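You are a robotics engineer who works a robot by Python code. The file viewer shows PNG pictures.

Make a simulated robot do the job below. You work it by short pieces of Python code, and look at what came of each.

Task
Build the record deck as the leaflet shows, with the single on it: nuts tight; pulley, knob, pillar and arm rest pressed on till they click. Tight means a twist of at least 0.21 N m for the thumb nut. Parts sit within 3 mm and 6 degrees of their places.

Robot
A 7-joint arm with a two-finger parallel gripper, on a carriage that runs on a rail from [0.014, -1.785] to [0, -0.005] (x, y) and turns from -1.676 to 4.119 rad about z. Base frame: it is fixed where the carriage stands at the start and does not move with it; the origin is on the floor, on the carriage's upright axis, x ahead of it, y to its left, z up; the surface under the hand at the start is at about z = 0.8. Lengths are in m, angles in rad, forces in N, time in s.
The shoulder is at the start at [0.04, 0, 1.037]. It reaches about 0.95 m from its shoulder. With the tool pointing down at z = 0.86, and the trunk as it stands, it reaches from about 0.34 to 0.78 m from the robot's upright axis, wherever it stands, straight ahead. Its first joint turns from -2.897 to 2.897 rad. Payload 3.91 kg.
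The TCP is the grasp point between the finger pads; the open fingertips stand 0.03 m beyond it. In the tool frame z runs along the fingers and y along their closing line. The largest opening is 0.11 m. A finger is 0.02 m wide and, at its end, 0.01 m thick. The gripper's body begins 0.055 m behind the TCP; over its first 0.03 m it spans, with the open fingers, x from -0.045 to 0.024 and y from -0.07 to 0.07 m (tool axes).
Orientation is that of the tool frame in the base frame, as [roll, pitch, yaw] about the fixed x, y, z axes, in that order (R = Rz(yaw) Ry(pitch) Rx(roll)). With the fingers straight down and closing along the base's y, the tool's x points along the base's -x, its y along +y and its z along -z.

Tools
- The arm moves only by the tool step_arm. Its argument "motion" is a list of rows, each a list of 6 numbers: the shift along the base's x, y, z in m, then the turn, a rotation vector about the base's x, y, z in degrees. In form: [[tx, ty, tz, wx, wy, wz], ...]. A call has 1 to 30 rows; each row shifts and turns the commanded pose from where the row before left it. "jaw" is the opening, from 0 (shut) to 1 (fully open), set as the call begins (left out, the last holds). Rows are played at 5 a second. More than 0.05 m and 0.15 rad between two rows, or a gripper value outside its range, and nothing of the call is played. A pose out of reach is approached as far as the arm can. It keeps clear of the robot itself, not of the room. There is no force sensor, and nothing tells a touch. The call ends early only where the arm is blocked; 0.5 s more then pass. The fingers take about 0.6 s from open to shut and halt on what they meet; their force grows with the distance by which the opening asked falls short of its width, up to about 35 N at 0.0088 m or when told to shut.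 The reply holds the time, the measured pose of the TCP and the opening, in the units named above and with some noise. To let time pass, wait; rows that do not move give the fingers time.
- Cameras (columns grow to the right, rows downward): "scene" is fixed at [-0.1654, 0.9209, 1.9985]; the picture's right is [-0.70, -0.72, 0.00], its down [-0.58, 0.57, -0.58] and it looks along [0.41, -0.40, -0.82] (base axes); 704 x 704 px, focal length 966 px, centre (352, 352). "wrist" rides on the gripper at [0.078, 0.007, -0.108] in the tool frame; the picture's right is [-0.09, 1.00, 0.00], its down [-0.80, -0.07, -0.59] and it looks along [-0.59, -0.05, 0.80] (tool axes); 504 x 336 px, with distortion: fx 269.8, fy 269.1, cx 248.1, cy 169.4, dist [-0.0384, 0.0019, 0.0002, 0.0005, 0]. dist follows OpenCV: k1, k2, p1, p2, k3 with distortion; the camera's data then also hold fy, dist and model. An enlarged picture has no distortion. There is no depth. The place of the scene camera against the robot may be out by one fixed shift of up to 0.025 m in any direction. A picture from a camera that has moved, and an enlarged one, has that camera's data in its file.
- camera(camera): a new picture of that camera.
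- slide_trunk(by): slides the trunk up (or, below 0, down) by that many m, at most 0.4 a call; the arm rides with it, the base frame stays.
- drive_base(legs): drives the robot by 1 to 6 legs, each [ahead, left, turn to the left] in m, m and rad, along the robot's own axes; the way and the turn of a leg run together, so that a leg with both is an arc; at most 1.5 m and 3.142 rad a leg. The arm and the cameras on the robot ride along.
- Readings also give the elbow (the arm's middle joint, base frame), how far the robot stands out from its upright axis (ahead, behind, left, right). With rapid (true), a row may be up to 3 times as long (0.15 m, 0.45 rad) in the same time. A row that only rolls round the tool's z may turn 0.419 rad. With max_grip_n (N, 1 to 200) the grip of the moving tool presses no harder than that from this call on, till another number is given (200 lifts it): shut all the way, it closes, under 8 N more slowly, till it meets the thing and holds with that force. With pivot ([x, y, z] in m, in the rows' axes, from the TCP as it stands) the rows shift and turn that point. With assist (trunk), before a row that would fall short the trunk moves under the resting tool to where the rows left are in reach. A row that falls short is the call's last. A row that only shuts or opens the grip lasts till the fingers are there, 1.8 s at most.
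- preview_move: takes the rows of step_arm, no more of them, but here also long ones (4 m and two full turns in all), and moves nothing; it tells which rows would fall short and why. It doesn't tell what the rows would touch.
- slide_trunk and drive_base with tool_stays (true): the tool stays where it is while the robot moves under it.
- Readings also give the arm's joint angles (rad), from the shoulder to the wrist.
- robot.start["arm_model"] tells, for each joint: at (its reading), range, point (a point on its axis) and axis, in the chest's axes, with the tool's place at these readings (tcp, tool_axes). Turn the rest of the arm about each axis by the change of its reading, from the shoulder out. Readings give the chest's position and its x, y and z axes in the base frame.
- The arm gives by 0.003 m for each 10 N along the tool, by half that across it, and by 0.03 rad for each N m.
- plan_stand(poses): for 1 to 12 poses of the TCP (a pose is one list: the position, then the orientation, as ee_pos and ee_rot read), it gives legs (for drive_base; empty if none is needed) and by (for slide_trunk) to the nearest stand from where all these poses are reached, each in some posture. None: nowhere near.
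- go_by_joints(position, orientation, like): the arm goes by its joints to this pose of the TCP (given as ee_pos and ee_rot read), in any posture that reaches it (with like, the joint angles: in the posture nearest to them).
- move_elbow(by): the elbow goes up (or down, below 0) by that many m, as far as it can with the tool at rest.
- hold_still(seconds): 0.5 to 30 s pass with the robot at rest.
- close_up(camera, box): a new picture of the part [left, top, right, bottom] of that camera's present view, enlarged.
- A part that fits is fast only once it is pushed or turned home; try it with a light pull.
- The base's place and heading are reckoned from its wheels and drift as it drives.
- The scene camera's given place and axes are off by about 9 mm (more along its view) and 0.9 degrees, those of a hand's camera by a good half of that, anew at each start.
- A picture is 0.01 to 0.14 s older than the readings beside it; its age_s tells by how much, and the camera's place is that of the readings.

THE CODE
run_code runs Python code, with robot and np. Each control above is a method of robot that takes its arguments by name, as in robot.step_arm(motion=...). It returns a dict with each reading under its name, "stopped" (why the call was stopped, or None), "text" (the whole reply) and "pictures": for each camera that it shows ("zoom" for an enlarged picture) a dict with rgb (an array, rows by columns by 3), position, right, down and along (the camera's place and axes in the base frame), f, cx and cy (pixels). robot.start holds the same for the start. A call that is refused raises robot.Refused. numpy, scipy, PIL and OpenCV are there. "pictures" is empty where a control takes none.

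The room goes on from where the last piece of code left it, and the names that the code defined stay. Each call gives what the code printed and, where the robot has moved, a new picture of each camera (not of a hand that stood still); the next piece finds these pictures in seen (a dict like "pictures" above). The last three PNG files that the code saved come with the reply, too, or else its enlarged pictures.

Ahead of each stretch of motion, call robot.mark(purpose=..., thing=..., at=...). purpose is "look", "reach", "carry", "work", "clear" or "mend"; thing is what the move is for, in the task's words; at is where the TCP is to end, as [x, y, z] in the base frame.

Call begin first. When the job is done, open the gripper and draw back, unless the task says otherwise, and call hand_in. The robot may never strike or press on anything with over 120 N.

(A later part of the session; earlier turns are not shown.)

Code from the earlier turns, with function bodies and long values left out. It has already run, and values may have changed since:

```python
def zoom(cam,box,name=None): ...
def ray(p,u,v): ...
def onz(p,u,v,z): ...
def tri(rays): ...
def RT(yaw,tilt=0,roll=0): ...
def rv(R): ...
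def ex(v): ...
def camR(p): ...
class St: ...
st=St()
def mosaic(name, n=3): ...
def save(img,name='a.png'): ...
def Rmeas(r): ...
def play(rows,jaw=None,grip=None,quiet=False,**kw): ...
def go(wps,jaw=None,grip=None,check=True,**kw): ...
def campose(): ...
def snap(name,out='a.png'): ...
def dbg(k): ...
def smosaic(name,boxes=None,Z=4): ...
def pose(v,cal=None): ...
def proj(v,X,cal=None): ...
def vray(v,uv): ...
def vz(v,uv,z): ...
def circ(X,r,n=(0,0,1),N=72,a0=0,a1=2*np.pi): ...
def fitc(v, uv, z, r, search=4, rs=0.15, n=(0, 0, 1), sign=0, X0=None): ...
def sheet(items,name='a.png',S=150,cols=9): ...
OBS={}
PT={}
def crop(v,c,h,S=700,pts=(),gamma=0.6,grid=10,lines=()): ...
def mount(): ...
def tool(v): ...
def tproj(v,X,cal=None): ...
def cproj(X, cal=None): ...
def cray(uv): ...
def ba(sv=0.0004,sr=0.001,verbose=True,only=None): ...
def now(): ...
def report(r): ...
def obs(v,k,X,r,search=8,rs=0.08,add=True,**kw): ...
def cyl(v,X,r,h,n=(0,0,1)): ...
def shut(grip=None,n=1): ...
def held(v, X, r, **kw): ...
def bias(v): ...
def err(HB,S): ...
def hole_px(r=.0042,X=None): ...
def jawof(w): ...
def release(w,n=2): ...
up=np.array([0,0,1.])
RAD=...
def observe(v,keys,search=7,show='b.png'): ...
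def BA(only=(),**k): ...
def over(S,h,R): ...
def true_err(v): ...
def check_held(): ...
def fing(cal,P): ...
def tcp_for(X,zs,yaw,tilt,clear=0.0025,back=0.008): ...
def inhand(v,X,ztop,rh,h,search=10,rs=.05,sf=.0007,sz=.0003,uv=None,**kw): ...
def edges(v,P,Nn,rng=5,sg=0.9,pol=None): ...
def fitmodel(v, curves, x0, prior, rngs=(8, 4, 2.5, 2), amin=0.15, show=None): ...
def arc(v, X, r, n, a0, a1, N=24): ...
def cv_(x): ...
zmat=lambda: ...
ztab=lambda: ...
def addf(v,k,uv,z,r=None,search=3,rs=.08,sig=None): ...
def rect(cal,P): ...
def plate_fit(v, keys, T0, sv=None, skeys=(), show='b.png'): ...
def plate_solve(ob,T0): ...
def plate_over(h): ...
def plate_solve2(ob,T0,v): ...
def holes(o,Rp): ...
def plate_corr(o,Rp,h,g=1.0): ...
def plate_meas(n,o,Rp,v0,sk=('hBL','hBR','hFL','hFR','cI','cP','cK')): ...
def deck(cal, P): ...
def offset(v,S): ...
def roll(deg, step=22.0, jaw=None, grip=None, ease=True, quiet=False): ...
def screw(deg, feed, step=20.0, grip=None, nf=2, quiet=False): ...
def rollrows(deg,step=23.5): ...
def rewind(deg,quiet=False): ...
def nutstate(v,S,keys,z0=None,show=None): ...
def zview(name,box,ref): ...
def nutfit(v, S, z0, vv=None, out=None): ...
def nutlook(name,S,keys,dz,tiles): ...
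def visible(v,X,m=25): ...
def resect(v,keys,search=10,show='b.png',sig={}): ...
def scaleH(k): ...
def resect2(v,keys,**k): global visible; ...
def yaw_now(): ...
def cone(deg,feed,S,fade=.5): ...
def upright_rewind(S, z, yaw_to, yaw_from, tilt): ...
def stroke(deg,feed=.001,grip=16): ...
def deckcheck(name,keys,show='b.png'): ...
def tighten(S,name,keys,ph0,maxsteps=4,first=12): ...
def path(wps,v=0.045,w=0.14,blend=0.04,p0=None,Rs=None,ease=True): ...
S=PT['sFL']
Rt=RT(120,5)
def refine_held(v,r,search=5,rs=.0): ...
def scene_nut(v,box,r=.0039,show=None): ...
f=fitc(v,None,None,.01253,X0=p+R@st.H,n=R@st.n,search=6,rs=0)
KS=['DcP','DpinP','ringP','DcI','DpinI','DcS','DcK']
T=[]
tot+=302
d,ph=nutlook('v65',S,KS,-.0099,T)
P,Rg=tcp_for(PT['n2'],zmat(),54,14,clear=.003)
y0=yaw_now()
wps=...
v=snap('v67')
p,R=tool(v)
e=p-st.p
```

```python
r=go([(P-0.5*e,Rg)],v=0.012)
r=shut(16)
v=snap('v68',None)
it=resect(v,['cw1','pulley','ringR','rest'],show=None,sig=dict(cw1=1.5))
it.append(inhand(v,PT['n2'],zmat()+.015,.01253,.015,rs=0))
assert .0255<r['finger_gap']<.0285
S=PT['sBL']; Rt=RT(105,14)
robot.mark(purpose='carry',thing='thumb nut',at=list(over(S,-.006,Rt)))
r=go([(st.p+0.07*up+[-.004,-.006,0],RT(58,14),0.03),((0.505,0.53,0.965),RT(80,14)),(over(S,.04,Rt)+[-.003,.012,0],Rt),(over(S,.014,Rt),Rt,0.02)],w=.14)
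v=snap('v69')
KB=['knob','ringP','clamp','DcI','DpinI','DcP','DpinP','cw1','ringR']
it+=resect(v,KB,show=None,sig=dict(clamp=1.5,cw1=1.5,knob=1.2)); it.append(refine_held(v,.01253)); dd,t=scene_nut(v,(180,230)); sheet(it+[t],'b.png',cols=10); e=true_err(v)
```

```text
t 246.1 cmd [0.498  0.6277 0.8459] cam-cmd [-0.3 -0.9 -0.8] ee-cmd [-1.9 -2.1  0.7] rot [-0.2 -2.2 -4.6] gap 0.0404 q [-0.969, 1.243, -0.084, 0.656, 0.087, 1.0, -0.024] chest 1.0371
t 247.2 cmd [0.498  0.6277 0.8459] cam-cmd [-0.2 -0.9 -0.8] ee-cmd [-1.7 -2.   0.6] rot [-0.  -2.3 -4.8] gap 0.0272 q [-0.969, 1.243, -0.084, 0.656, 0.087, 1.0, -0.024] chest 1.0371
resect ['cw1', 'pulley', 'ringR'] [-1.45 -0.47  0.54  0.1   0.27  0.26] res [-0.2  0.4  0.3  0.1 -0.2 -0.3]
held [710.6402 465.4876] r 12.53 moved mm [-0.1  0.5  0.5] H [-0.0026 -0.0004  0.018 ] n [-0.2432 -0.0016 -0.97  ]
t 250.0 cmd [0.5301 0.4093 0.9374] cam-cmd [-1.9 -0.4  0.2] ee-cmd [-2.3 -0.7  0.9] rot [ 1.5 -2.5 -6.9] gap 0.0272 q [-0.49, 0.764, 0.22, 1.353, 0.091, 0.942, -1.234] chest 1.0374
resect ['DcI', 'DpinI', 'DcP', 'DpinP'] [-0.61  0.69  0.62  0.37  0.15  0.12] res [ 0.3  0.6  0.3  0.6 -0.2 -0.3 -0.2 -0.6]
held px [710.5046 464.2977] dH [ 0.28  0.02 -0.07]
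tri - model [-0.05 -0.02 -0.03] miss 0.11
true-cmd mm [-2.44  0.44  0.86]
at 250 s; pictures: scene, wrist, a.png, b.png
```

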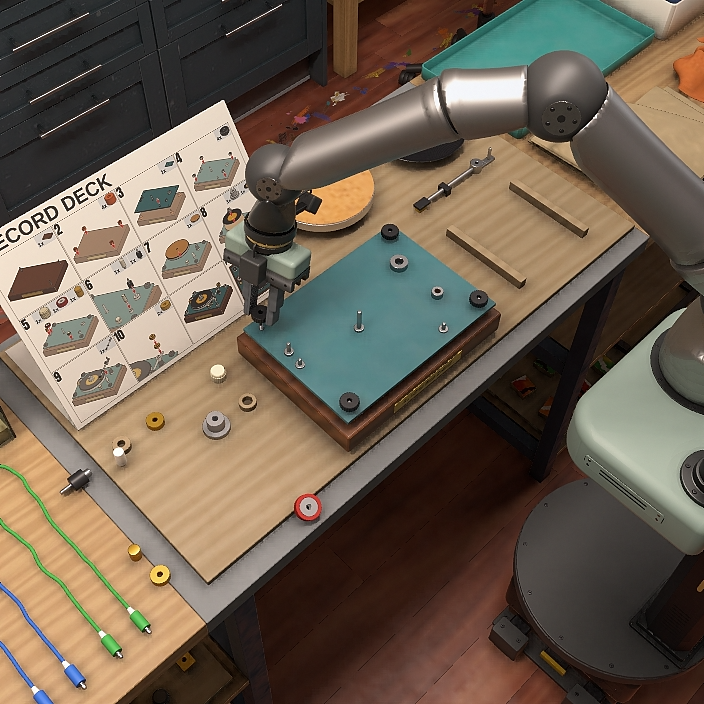

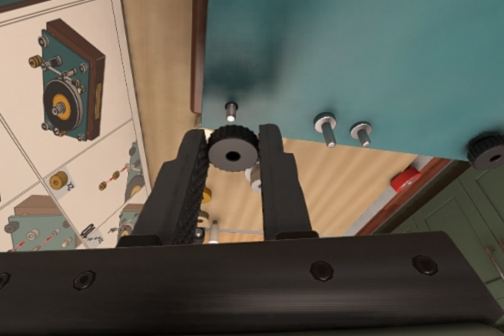

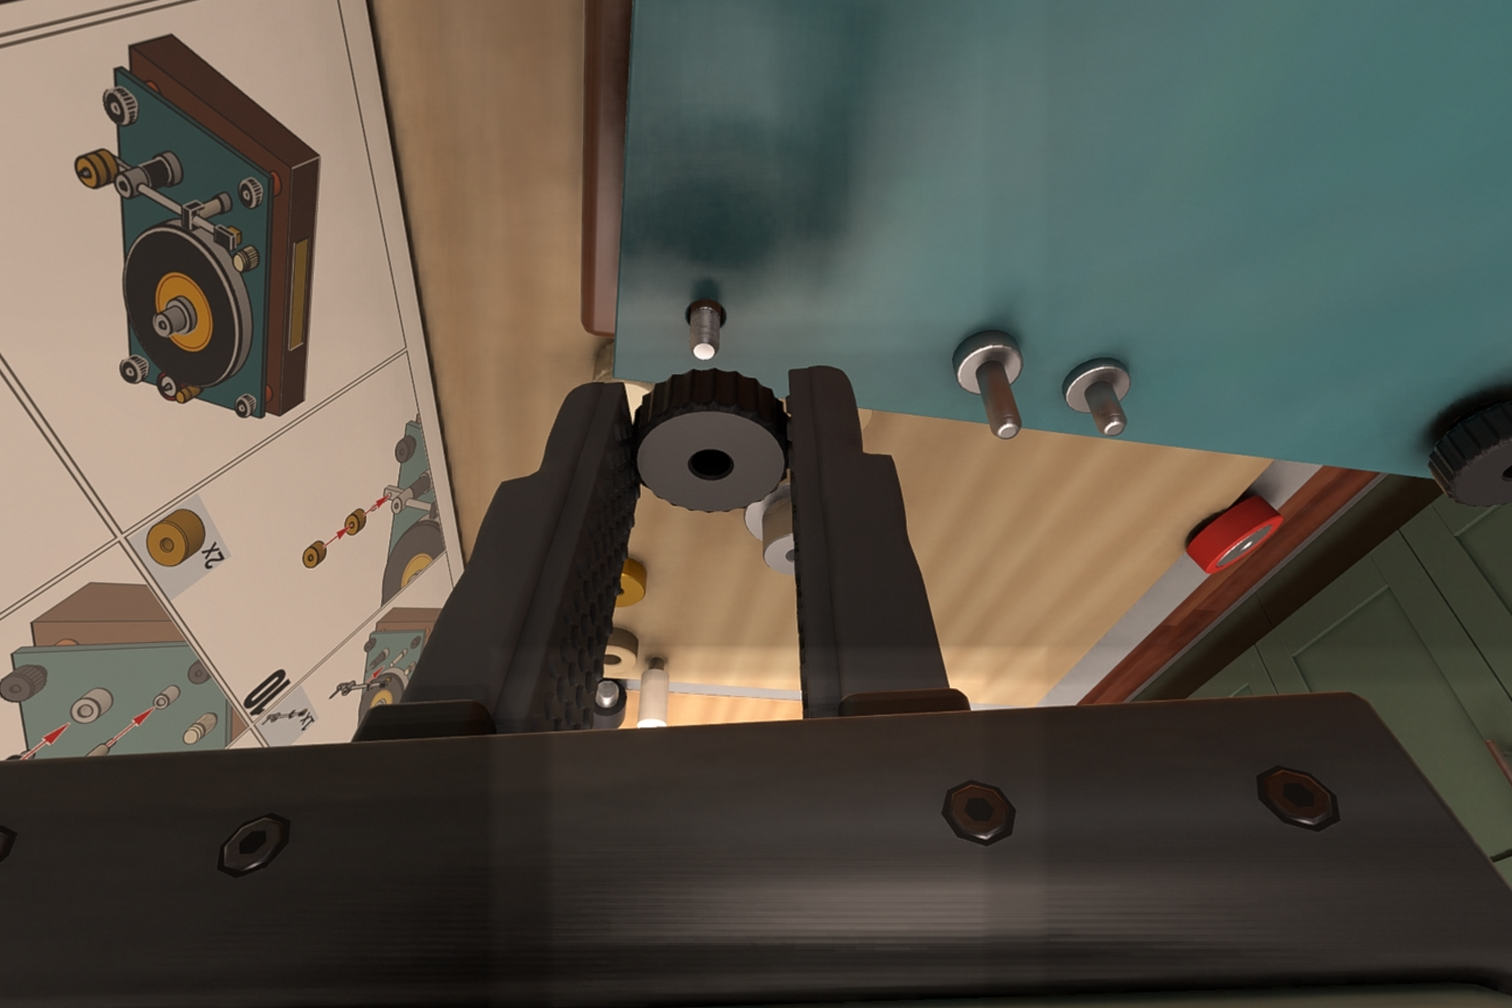

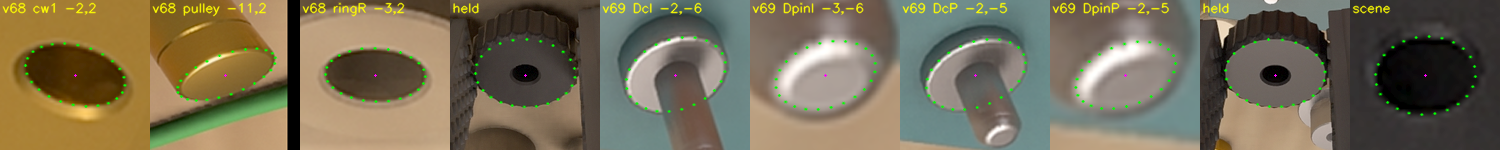

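```python
observe(v,['sBL','DcI','DpinI','DcP','DpinP'],show=None)
def align_insert(S,Rt,e,keys,name,depth,box=None,tol=.0008,h=.0015,sig={},vdown=.0025):
    r=go([(over(S,h,Rt)-0.8*e,Rt)],v=.005)
    v=snap(name,None); it=resect(v,keys,show=None,sig=sig); d=offset(v,S)
    if box is not None:
        dd,t=scene_nut(v,box); it.append(t); d=d+.6*dd
    sheet(it,'b.png')
    corr=-np.r_[d[:2],0]*.8; dz=-(d[2]+depth)
    if np.linalg.norm(d[:2])>tol: wps=[(st.p+corr,Rt),(st.p+corr+dz*up,Rt)]
    else: wps=[(st.p+corr+dz*up,Rt)]
    assert np.linalg.norm(d[:2])<.0025
    return go(wps,v=vdown,blend=.0005)
robot.mark(purpose='carry',thing='thumb nut',at=list(over(S,-.006,Rt)))
r=align_insert(S,Rt,e,KB,'v70',.0063,box=(180,230))
v=snap('v71',None); resect(v,KB,show=None); d=offset(v,S)
p,R=tool(v); f=fitc(v,None,None,.01253,X0=p+R@st.H,n=R@st.n,search=6,rs=0); print('slip px',f['uv']-st.huv)
assert d[2]<-.0045 and np.linalg.norm(f['uv']-st.huv)<5
robot.mark(purpose='work',thing='thumb nut',at=[S[0],S[1],.912])
T=[]
r=cone(155,.001,S); tot=155
r=upright_rewind(S,S[2]+.0243,208,-50,14)
KS=['DcP','DpinP','ringP','DcI','DpinI','DcS','knob']
nutlook('v72',S,KS,-.0065,T)
save(np.hstack(T),'a.png')
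```

```text
t 251.1 cmd [0.532  0.4092 0.9242] cam-cmd [-1.7 -0.1 -0.8] ee-cmd [-2.3 -0.8 -0.9] rot [ 1.2 -1.4 -6.6] gap 0.0272 q [-0.487, 0.787, 0.22, 1.356, 0.089, 0.918, -1.239] chest 1.0374
resect ['DcI', 'DpinI', 'DcP', 'DpinP'] [-0.41  0.02 -0.07 -0.05 -0.11  0.17] res [ 0.4  0.4  0.4  0.5 -0.3 -0.4 -0.4 -0.6]
part - target mm [-0.03 -0.42 -0.09]
tri - model [-0.07 -0.21  0.11] miss 0.22
t 252.1 cmd [0.532  0.4097 0.9179] cam-cmd [-2.5  0.  -0.3] ee-cmd [-2.2 -0.9 -0.2] rot [ 2.  -1.  -7.1] gap 0.0272 q [-0.487, 0.794, 0.222, 1.36, 0.087, 0.908, -1.241] chest 1.0374
resect ['DcI', 'DpinI', 'DcP', 'DpinP'] [-0.   -0.04 -0.13 -0.06 -0.03  0.11] res [ 0.2  0.9 -0.4 -0.3  0.  -0.2  0.2 -0.2]
part - target mm [-0.41  0.13 -5.85]
slip px [0.098  0.6283]
t 256.6 cmd [0.5256 0.4213 0.9169] cam-cmd [-1.7 -0.   0.4] ee-cmd [-2.   0.5  1.7] rot [-1.6 -2.3 -2.4] gap 0.0272 q [-1.18, 0.976, -0.731, 1.223, 0.379, 1.121, 1.417] chest 1.0378
t 260.2 cmd [0.5286 0.416  0.9158] cam-cmd [-1.5 -1.3 -1.9] ee-cmd [-2.1 -1.2 -2.4] rot [-0.9  3.4 -0.3] gap 0.0367 q [-0.482, 0.876, 0.398, 1.243, -0.34, 1.091, -2.721] chest 1.0375
resect ['ringP', 'DcI', 'DpinI', 'knob'] [ 0.67  0.25 -0.23 -0.08 -0.3  -0.57] res [-0.3  0.3 -0.3 -0.7 -0.1  0.5  3.2 -0.3]
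v72 bottom vs tip -6.20 side 0.16 phase 4.8 yaw err mrad -0.9 hand-cmd z -2.1
at 260 s; pictures: scene, wrist, b.png, a.png
```

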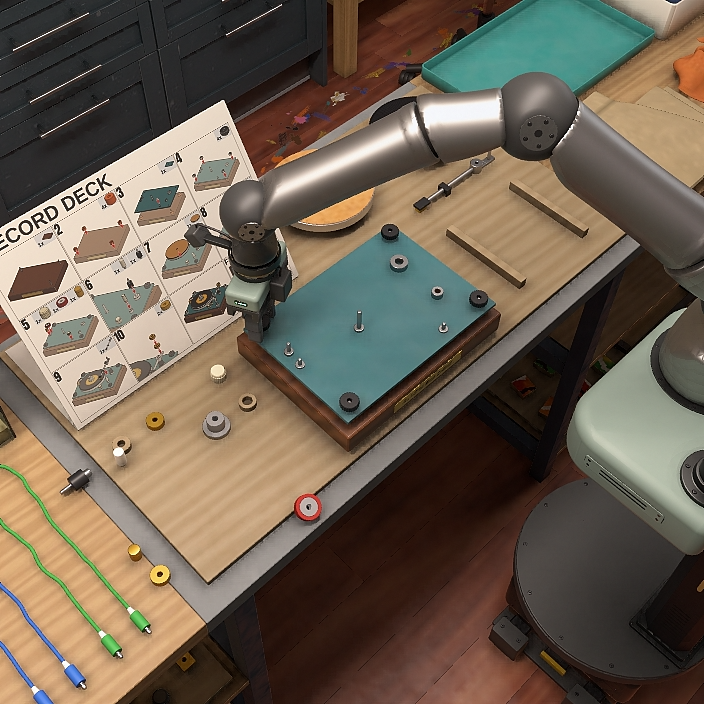

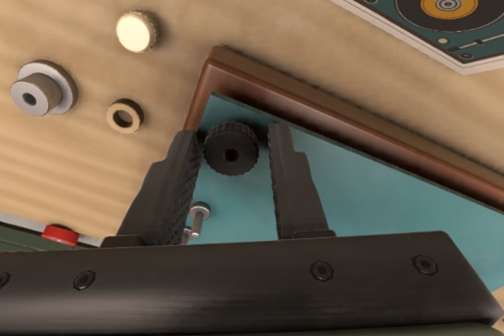

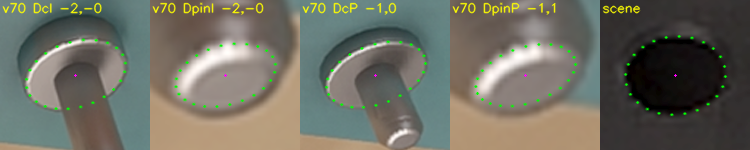

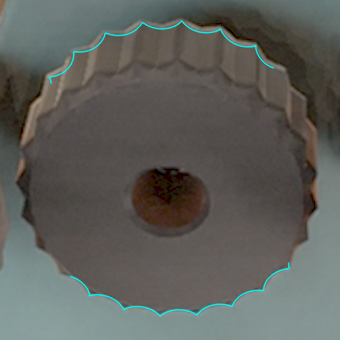

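```python
T=[]
for i in range(3):
    r=stroke(335,feed=.0006); tot+=335
    r=rewind(335)
    nutlook('v73%d'%i,S,KS,-.006-tot/360e3,T)
r=stroke(302,feed=.0006); tot+=302
d,ph=nutlook('v74',S,KS,-.0099,T)
save(np.hstack(T),'b.png'); print(tot)
lag=tighten(S,'v75',KS,ph,maxsteps=4)
```

```text
t 265.9 cmd [0.5286 0.416  0.9152] cam-cmd [-2.  -1.2 -2.9] ee-cmd [-1.6 -1.  -2.3] rot [-4.4  0.4 -9.2] gap 0.0264 q [-1.155, 1.009, -0.86, 1.241, 0.75, 1.215, 2.508] chest 1.037
t 270.3 cmd [0.5286 0.416  0.9152] cam-cmd [-1.8 -1.8 -0.4] ee-cmd [-2.9 -0.2 -0.7] rot [-0.7 -1.  -7.6] gap 0.0365 q [-0.499, 0.866, 0.37, 1.248, -0.318, 1.084, -2.726] chest 1.0368
resect ['ringP', 'DpinI', 'knob'] [ 0.27  0.63 -0.32 -0.06 -0.22 -1.08] res [-0.5 -0.1 -0.6 -0.   1.9 -0.1]
v730 bottom vs tip -6.88 side -0.03 phase 12.3 yaw err mrad -8.7 hand-cmd z -0.7
t 275.5 cmd [0.5286 0.416  0.9146] cam-cmd [-1.7 -1.5 -1.3] ee-cmd [-0.9 -1.6 -0.9] rot [-3.7 -1.1 -8.4] gap 0.0266 q [-1.159, 1.011, -0.866, 1.246, 0.756, 1.215, 2.505] chest 1.0388
t 279.6 cmd [0.5286 0.416  0.9146] cam-cmd [-0.7 -1.  -0.2] ee-cmd [-0.4  0.1 -0.2] rot [-1.4 -1.6  0.5] gap 0.0366 q [-0.496, 0.871, 0.375, 1.243, -0.325, 1.086, -2.731] chest 1.039
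resect ['ringP', 'DcI', 'DpinI', 'knob'] [ 0.35  0.06 -0.08 -0.27 -0.26 -0.68] res [-0.2 -0.3 -0.3  0.3 -0.1 -0.   3.4 -0.1]
v731 bottom vs tip -7.90 side 0.12 phase 7.8 yaw err mrad -0.2 hand-cmd z -0.3
t 284.5 cmd [0.5286 0.416  0.914 ] cam-cmd [ 0.2  1.1 -1.3] ee-cmd [-0.  -0.2 -1. ] rot [  7.4  -4.  -12. ] gap 0.0266 q [-1.148, 1.0, -0.843, 1.25, 0.745, 1.197, 2.512] chest 1.0385
t 288.6 cmd [0.5286 0.416  0.914 ] cam-cmd [-1.8 -1.7 -1. ] ee-cmd [-1.  -0.9 -1.7] rot [-6.   1.3 -2.8] gap 0.0367 q [-0.494, 0.873, 0.38, 1.243, -0.332, 1.089, -2.723] chest 1.0384
resect ['ringP', 'DpinI', 'knob'] [ 0.85  1.13  0.16  0.09 -0.19 -1.4 ] res [-1.  -0.2 -0.3  0.2  1.6 -0.3]
v732 bottom vs tip -8.85 side 0.05 phase 7.4 yaw err mrad -4.2 hand-cmd z -0.8
t 292.7 cmd [0.5286 0.416  0.9134] cam-cmd [-0.2 -1.  -0.8] ee-cmd [-1.3 -1.6 -0.3] rot [ 0.1 -4.3 -6.2] gap 0.0265 q [-1.108, 0.969, -0.75, 1.243, 0.654, 1.169, 1.977] chest 1.0368
resect ['DcP', 'DpinP', 'DcI', 'DpinI'] [-0.19  0.36 -0.7   0.35 -0.04  0.01] res [-0.1 -0.2  1.1  0.7 -1.1 -0.5 -0.1 -0.1]
v74 bottom vs tip -9.29 side 0.43 phase 13.1 yaw err mrad -6.2 hand-cmd z -1.5
1462
t 293.8 cmd [0.5286 0.416  0.9134] cam-cmd [ 2.2 -0.4 -1.2] ee-cmd [-1.3 -1.3 -0.3] rot [-1.3 -6.7  2.6] gap 0.0263 q [-1.124, 0.981, -0.784, 1.241, 0.682, 1.18, 2.166] chest 1.0367
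resect ['DcP', 'DpinP', 'ringP', 'DcI', 'DpinI'] [-1.88  0.47  0.33  0.59  0.71  0.1 ] res [-0.3  0.2  0.6  0.3 -0.4 -0.3 -2.2  0.3  0.8 -3.9]
v750 bottom vs tip -9.44 side -0.12 phase 14.5 yaw err mrad 2.7 hand-cmd z -0.9
turned 12 lag mrad 3.0 slip 1.3
t 294.7 cmd [0.5286 0.416  0.9134] cam-cmd [ 0.6  0.3 -1.4] ee-cmd [-1.2 -1.4 -0.3] rot [ 0.6 -2.6  5.8] gap 0.0263 q [-1.133, 0.99, -0.808, 1.241, 0.705, 1.19, 2.309] chest 1.0368
resect ['DcP', 'DpinP', 'ringP'] [-0.48 -0.21  0.08  0.05  0.41  0.25] res [-0.3 -0.1  0.5  0.  -0.4  0.2]
v751 bottom vs tip -9.84 side 0.19 phase 1.4 yaw err mrad 6.1 hand-cmd z -1.3
turned 21 lag mrad 5.2 slip 2.0
t 295.5 cmd [0.5286 0.416  0.9134] cam-cmd [-0.6 -0.9 -1.6] ee-cmd [-1.6 -1.9 -0.3] rot [ 0.8 -5.8  9.6] gap 0.0263 q [-1.157, 1.004, -0.855, 1.25, 0.749, 1.201, 2.436] chest 1.0369
resect ['DpinP', 'ringP'] [0.12 0.17 0.21 0.75 0.16 0.37] res [ 0.9  0.1 -1.1 -0.2]
v752 bottom vs tip -9.56 side 0.19 phase 4.6 yaw err mrad 9.9 hand-cmd z -1.4
turned 30 lag mrad 11.1 slip 3.2
at 296 s; pictures: scene, wrist, b.png, a.png
```

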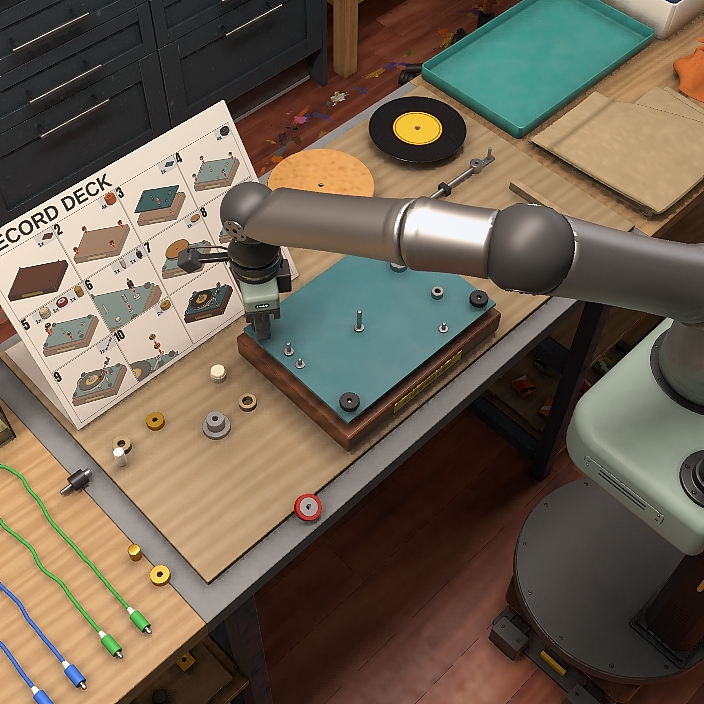

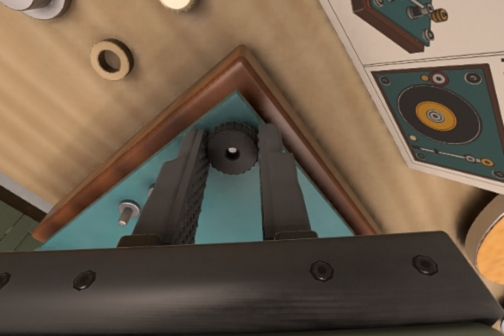

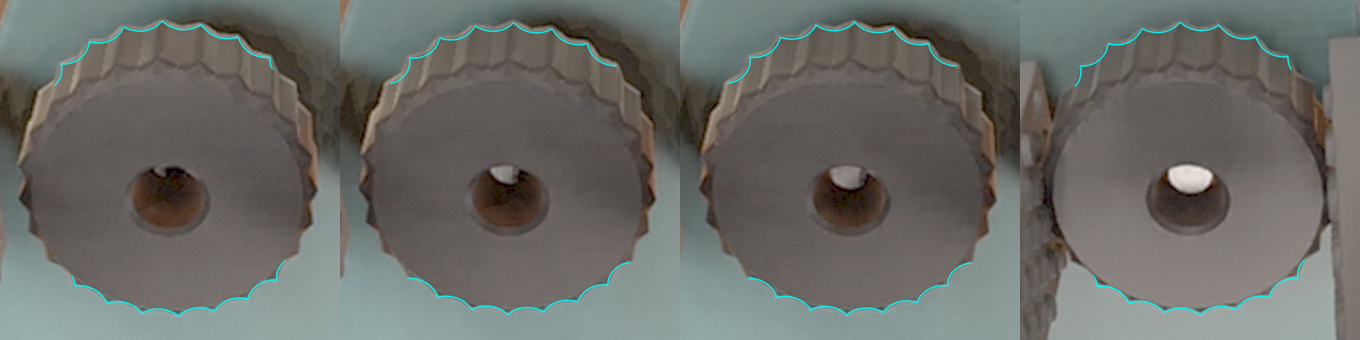

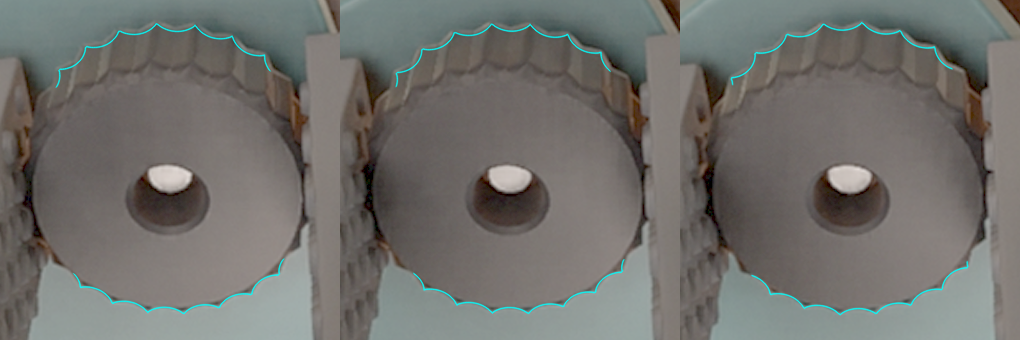

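```python
robot.mark(purpose='clear',thing='thumb nut',at=list(st.p+[0,0,.04]))
release(0.040)
P,Rg=tcp_for(PT['knob'],zmat(),-85,0,clear=.005)
robot.mark(purpose='reach',thing='knob',at=list(P))
y0=yaw_now(); print(y0,P)
wps=[(st.p+0.035*up,RT(y0+10),0.025),((P[0]-.002,P[1]-.005,0.945),RT(-90)),(P+0.035*up,Rg,0.025)]
r=go(wps,w=.14,blend=.02)
v=snap('v76')
```

```text
-123.99999999999578 [0.5447 0.4902 0.8461]
t 298.3 cmd [0.5447 0.4902 0.8811] cam-cmd [-0.  -1.3 -1.7] ee-cmd [-1.4 -1.3 -0.8] rot [-4.   0.6 -5.3] gap 0.0404 q [-1.031, 1.169, -0.684, 0.859, 0.649, 1.286, 2.0] chest 1.0369
at 298 s; pictures: scene, wrist, a.png
```

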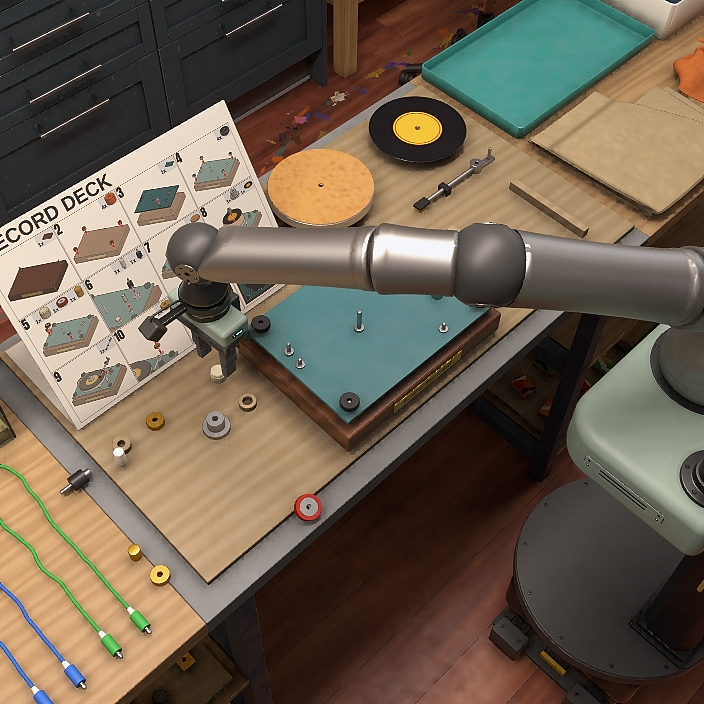

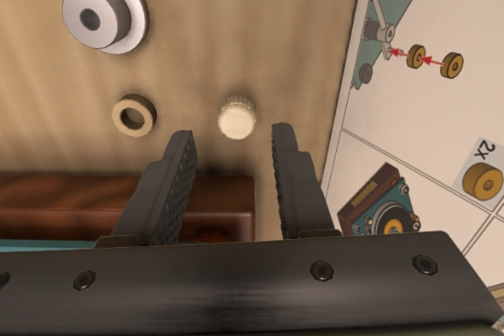

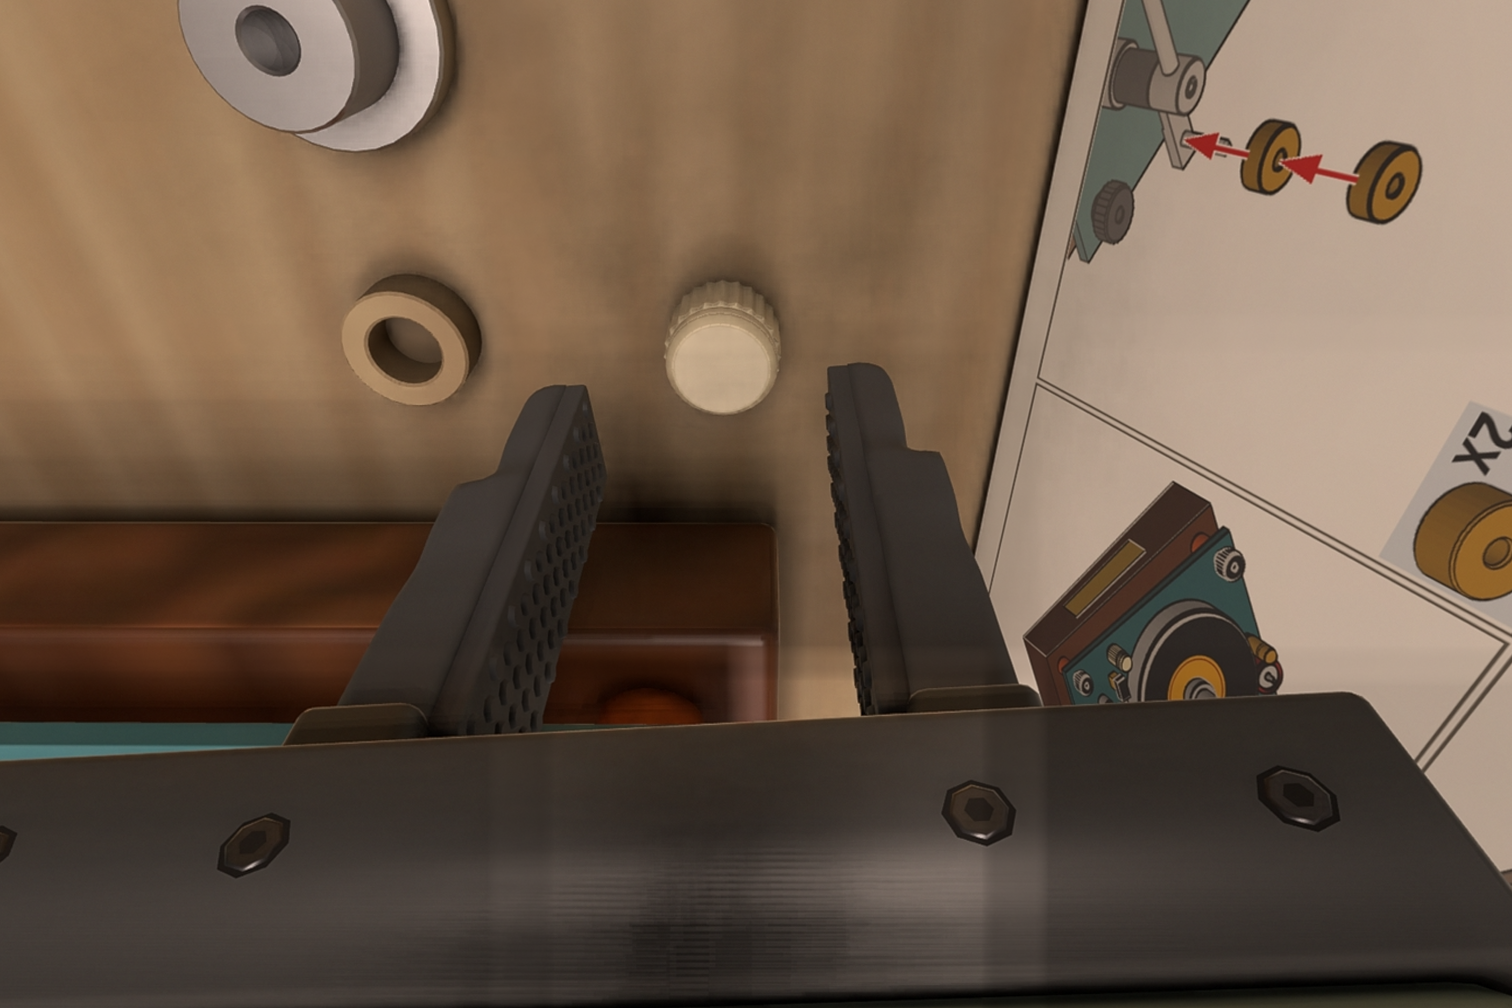

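```python
it=observe(v,['knob','ringP','clamp'],search=12,show=None); OBS[('v76','clamp')]['sig']=2.
BA(['knob','ringP']); p,R=tool(v); e=p-st.p; print(e*1e3,zmat())
P,Rg=tcp_for(PT['knob'],zmat(),-85,0,clear=.0045)
r=go([(P-0.6*e,Rg)],v=0.012)
r=shut(200)
v=snap('v77')
it+=resect(v,['ringP','clamp'],show=None,sig=dict(clamp=2))
HK=PT['knob'][2]-zmat()
it.append(inhand(v,PT['knob'],PT['knob'][2],.0099,HK,rs=0.02,search=12)); sheet(it,'b.png'); print(HK)
```

```text
cost 55.85105425624375 n 334
w [ 7.9039 -3.2174 11.2884  5.5302  0.0787 -4.6236] sd [0.1631 0.5535 0.6125 0.9744 0.7412 0.6756]
s [ -2.4278   4.2155   3.7422  13.2162   7.9118 -11.9484]
v2 bad [('sBL', 2.2)]
knob [0.5447 0.4902 0.8324] sd [0.3 0.3 0.8] r [10.    9.85  9.85  9.8   9.78]
ringP [0.4787 0.4902 0.8235] sd [0.2 0.2 0.8] r [12.74 12.7  12.75 12.7  12.93 13.03 12.94 12.78]
[-0.6487 -0.6858 -1.251 ] 0.8134288035076089
t 299.7 cmd [0.5451 0.4906 0.8462] cam-cmd [-0.7  0.5 -2.8] ee-cmd [-1.4 -0.7 -3.4] rot [-2.1  0.9 -6.8] gap 0.0404 q [-1.026, 1.216, -0.665, 0.864, 0.658, 1.23, 1.998] chest 1.0369
t 300.3 cmd [0.5451 0.4906 0.8462] cam-cmd [-1.4 -0.1 -3.3] ee-cmd [-0.2 -0.  -2.4] rot [-2.6  0.5 -5.5] gap 0.0228 q [-1.026, 1.215, -0.665, 0.864, 0.658, 1.232, 1.997] chest 1.0369
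resect ['ringP', 'clamp'] [ 0.58 -0.2   0.37 -0.06 -0.17  0.48] res [ 0.7  0.2 -1.9 -0.1]
held [708.0889 477.7731] r 9.66 moved mm [-0.5 -0.1  0. ] H [-0.0002 -0.0002  0.0109] n [-0.0026 -0.0006 -1.    ]
0.018939816060212777
at 300 s; pictures: scene, wrist, a.png, b.png
```

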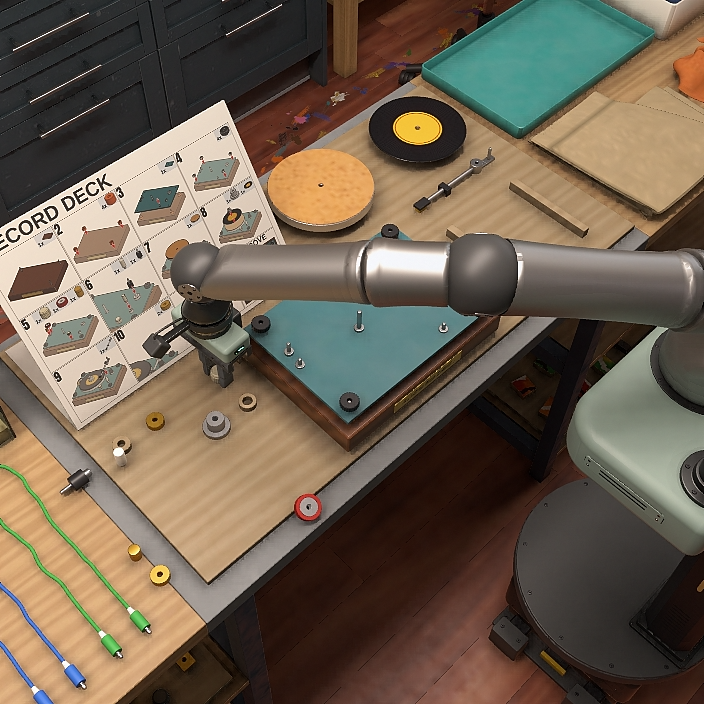

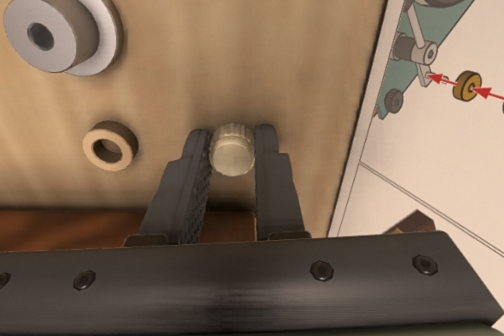

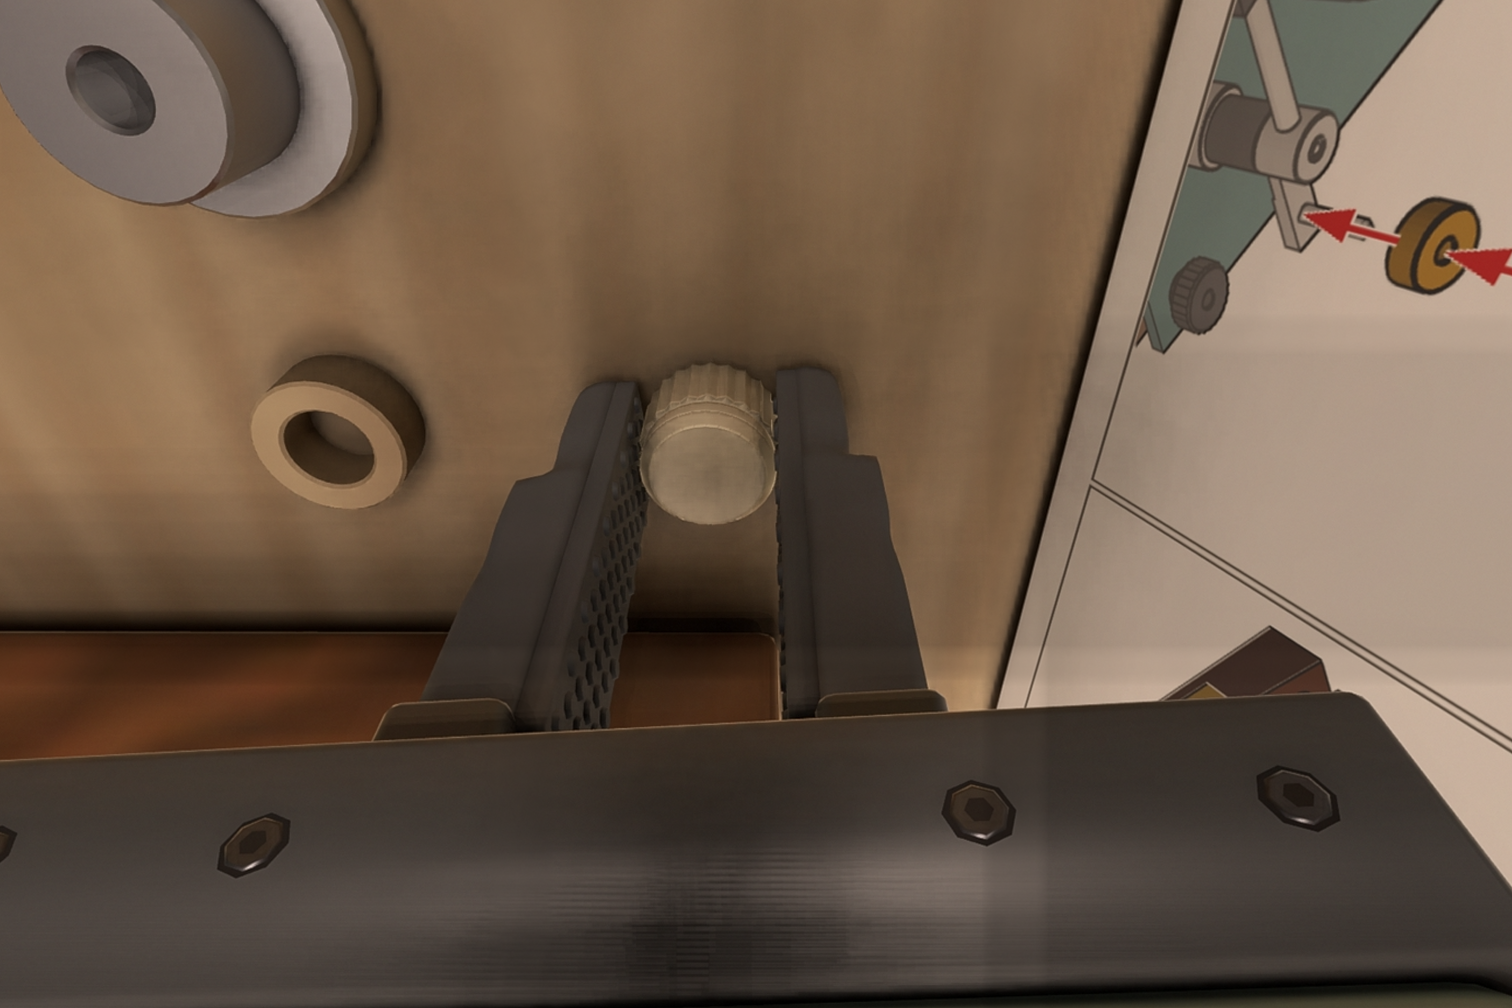

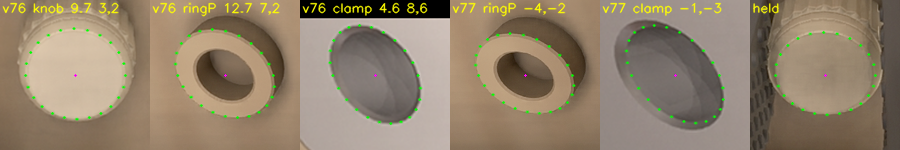

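```python
PT['DpinK']=np.r_[PT['DcK'][:2],PT['DcK'][2]+.012]
S=PT['DpinK']; Rt=RT(8)
robot.mark(purpose='carry',thing='knob',at=list(over(S,-.012,Rt)))
r=go([(st.p+0.105*up,RT(-75),0.03),((0.47,0.39,0.975),RT(-48)),(over(S,.045,Rt)+[.008,.012,0],Rt),(over(S,.028,Rt),Rt,0.02)],w=.14,blend=.025)
v=snap('v78')
```

```text
t 304.0 cmd [0.346  0.2259 0.9537] cam-cmd [-2.5 -2.7 -0.4] ee-cmd [-2.  -2.9 -1.1] rot [-3.3  3.  -6.1] gap 0.0228 q [-1.159, 0.227, -0.574, 2.222, 0.182, 0.74, 0.326] chest 1.0371
at 304 s; pictures: scene, wrist, a.png
```

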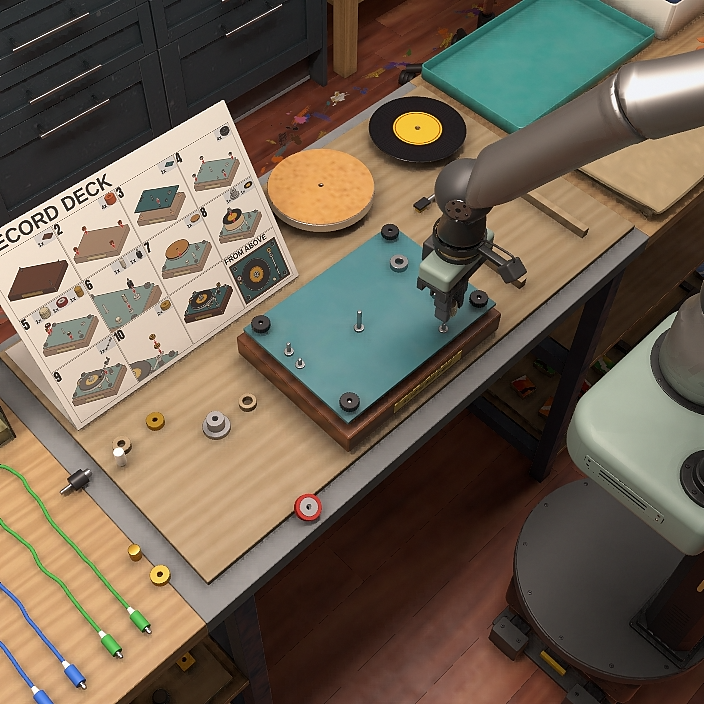

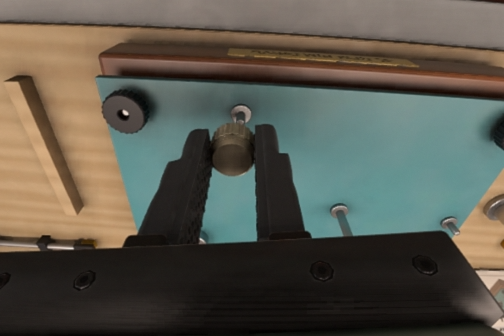

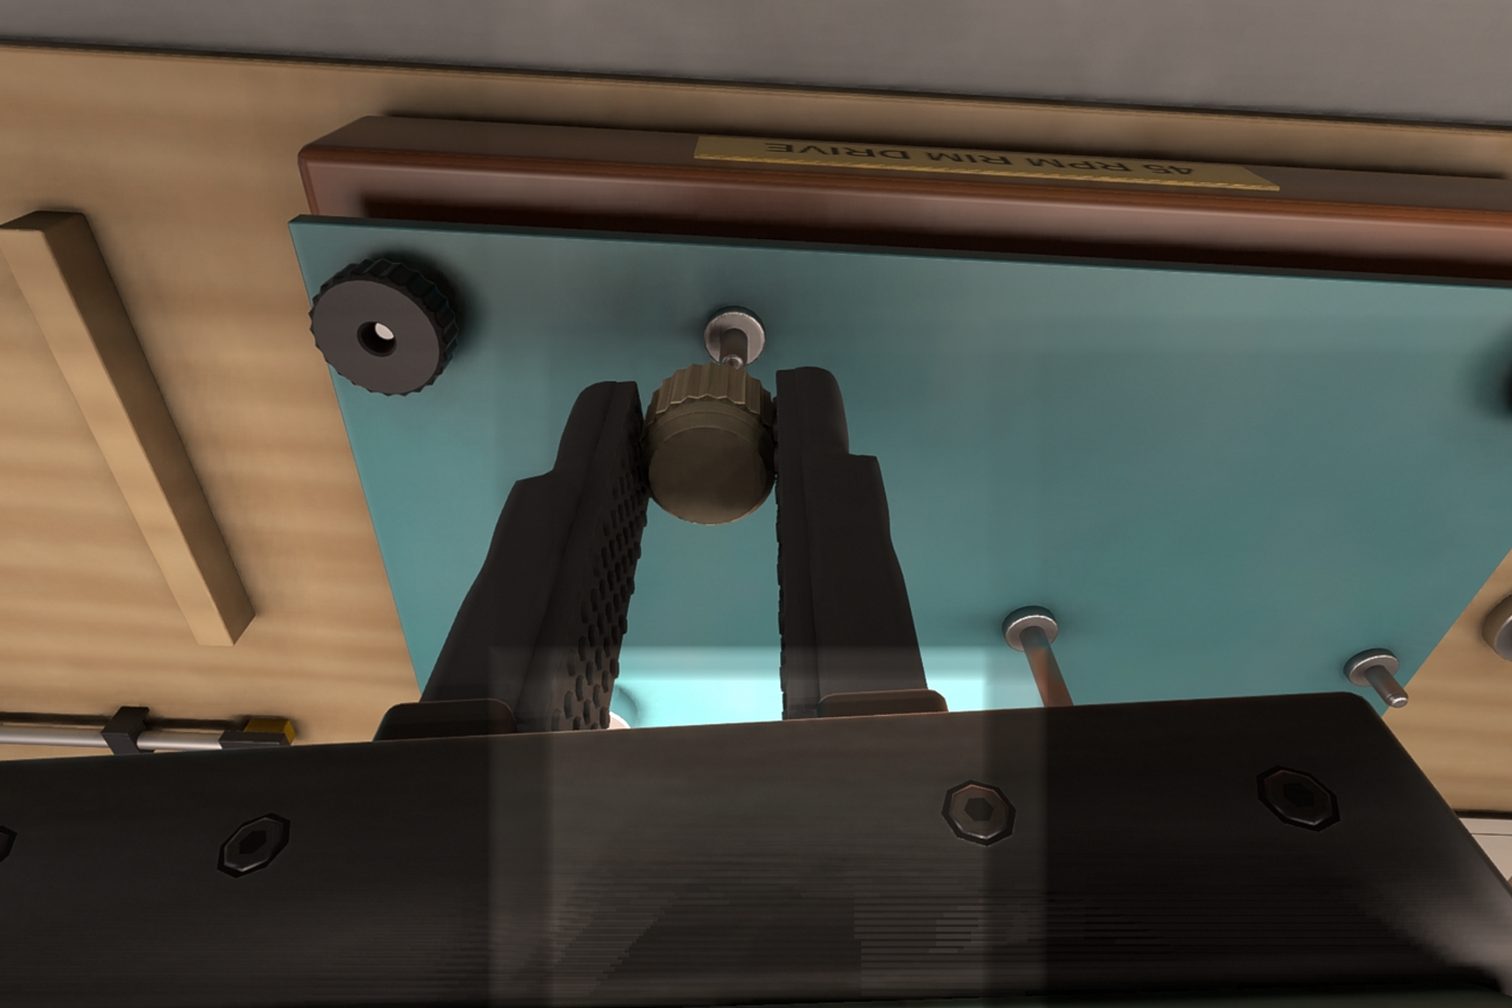

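```python
s78=smosaic('s78',[(x,y) for y in(180,320) for x in(220,370)])
for k in('FR','BR','FL','BL'): PT['N'+k]=PT['s'+k]+.0051*up; RAD['N'+k]=.01253
it=observe(v,['DcK','DcS','DcP','NFR'],search=8,show=None)+observe(s78,['NFR','NBR','NFL','NBL'],search=3,show=None)
for k in('NBR','NFL','NBL'): print(k,(vz(s78,OBS[('s78',k)]['uv'],PT[k][2])-PT[k])*1e3)
sheet(it,'b.png'); BA(['DcK','NFR','sFR'])
PT['DpinK']=np.r_[PT['DcK'][:2],PT['DcK'][2]+.012]; S=PT['DpinK']
e=true_err(v)
r=go([(over(S,.002,Rt)-0.8*e,Rt)],v=.008)
v=snap('v79'); KK=['NFR','DcS','DcP','DsockR']; resect(v,KK,show=None); d=offset(v,S)
```

```text
NBR [-0.7857  0.5876  0.    ]
NFL [ 0.058  -0.1576  0.    ]
NBL [-0.6112  0.3307  0.    ]
cost 57.94459618934212 n 341
w [ 7.9313 -3.1635 11.2811  5.6502 -0.0528 -4.7828] sd [0.1602 0.5499 0.6109 0.9624 0.7213 0.6561]
s [ -2.3228   4.174    3.6085  13.2153   7.843  -11.9625]
v2 bad [('sBL', 2.2)]
DcK [0.346  0.2258 0.8838] sd [0.2 0.2 0.8] r [6.56 6.93 6.58 6.57 6.6  6.58 6.59]
NFR [0.3441 0.1524 0.8967] sd [0.9 1.2 2. ] r [12.65 12.73]
sFR [0.3443 0.1523 0.8914] sd [0.2 0.2 0.8] r [2.04 1.94 1.97 1.95 1.9 ]
true-cmd mm [-2.28 -2.71 -0.93]
t 305.4 cmd [0.3477 0.2281 0.9284] cam-cmd [-0.9 -1.9 -0.8] ee-cmd [-1.6 -0.8 -2.2] rot [ 1.5 -1.8 -6.1] gap 0.0228 q [-1.122, 0.291, -0.543, 2.236, 0.243, 0.665, 0.274] chest 1.0371
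resect ['NFR'] [-0.07  0.56 -0.32  0.31  0.12  0.1 ] res [ 0.2 -0.1]
part - target mm [0.89 0.94 1.64]
at 305 s; pictures: scene, wrist, b.png, a.png
```

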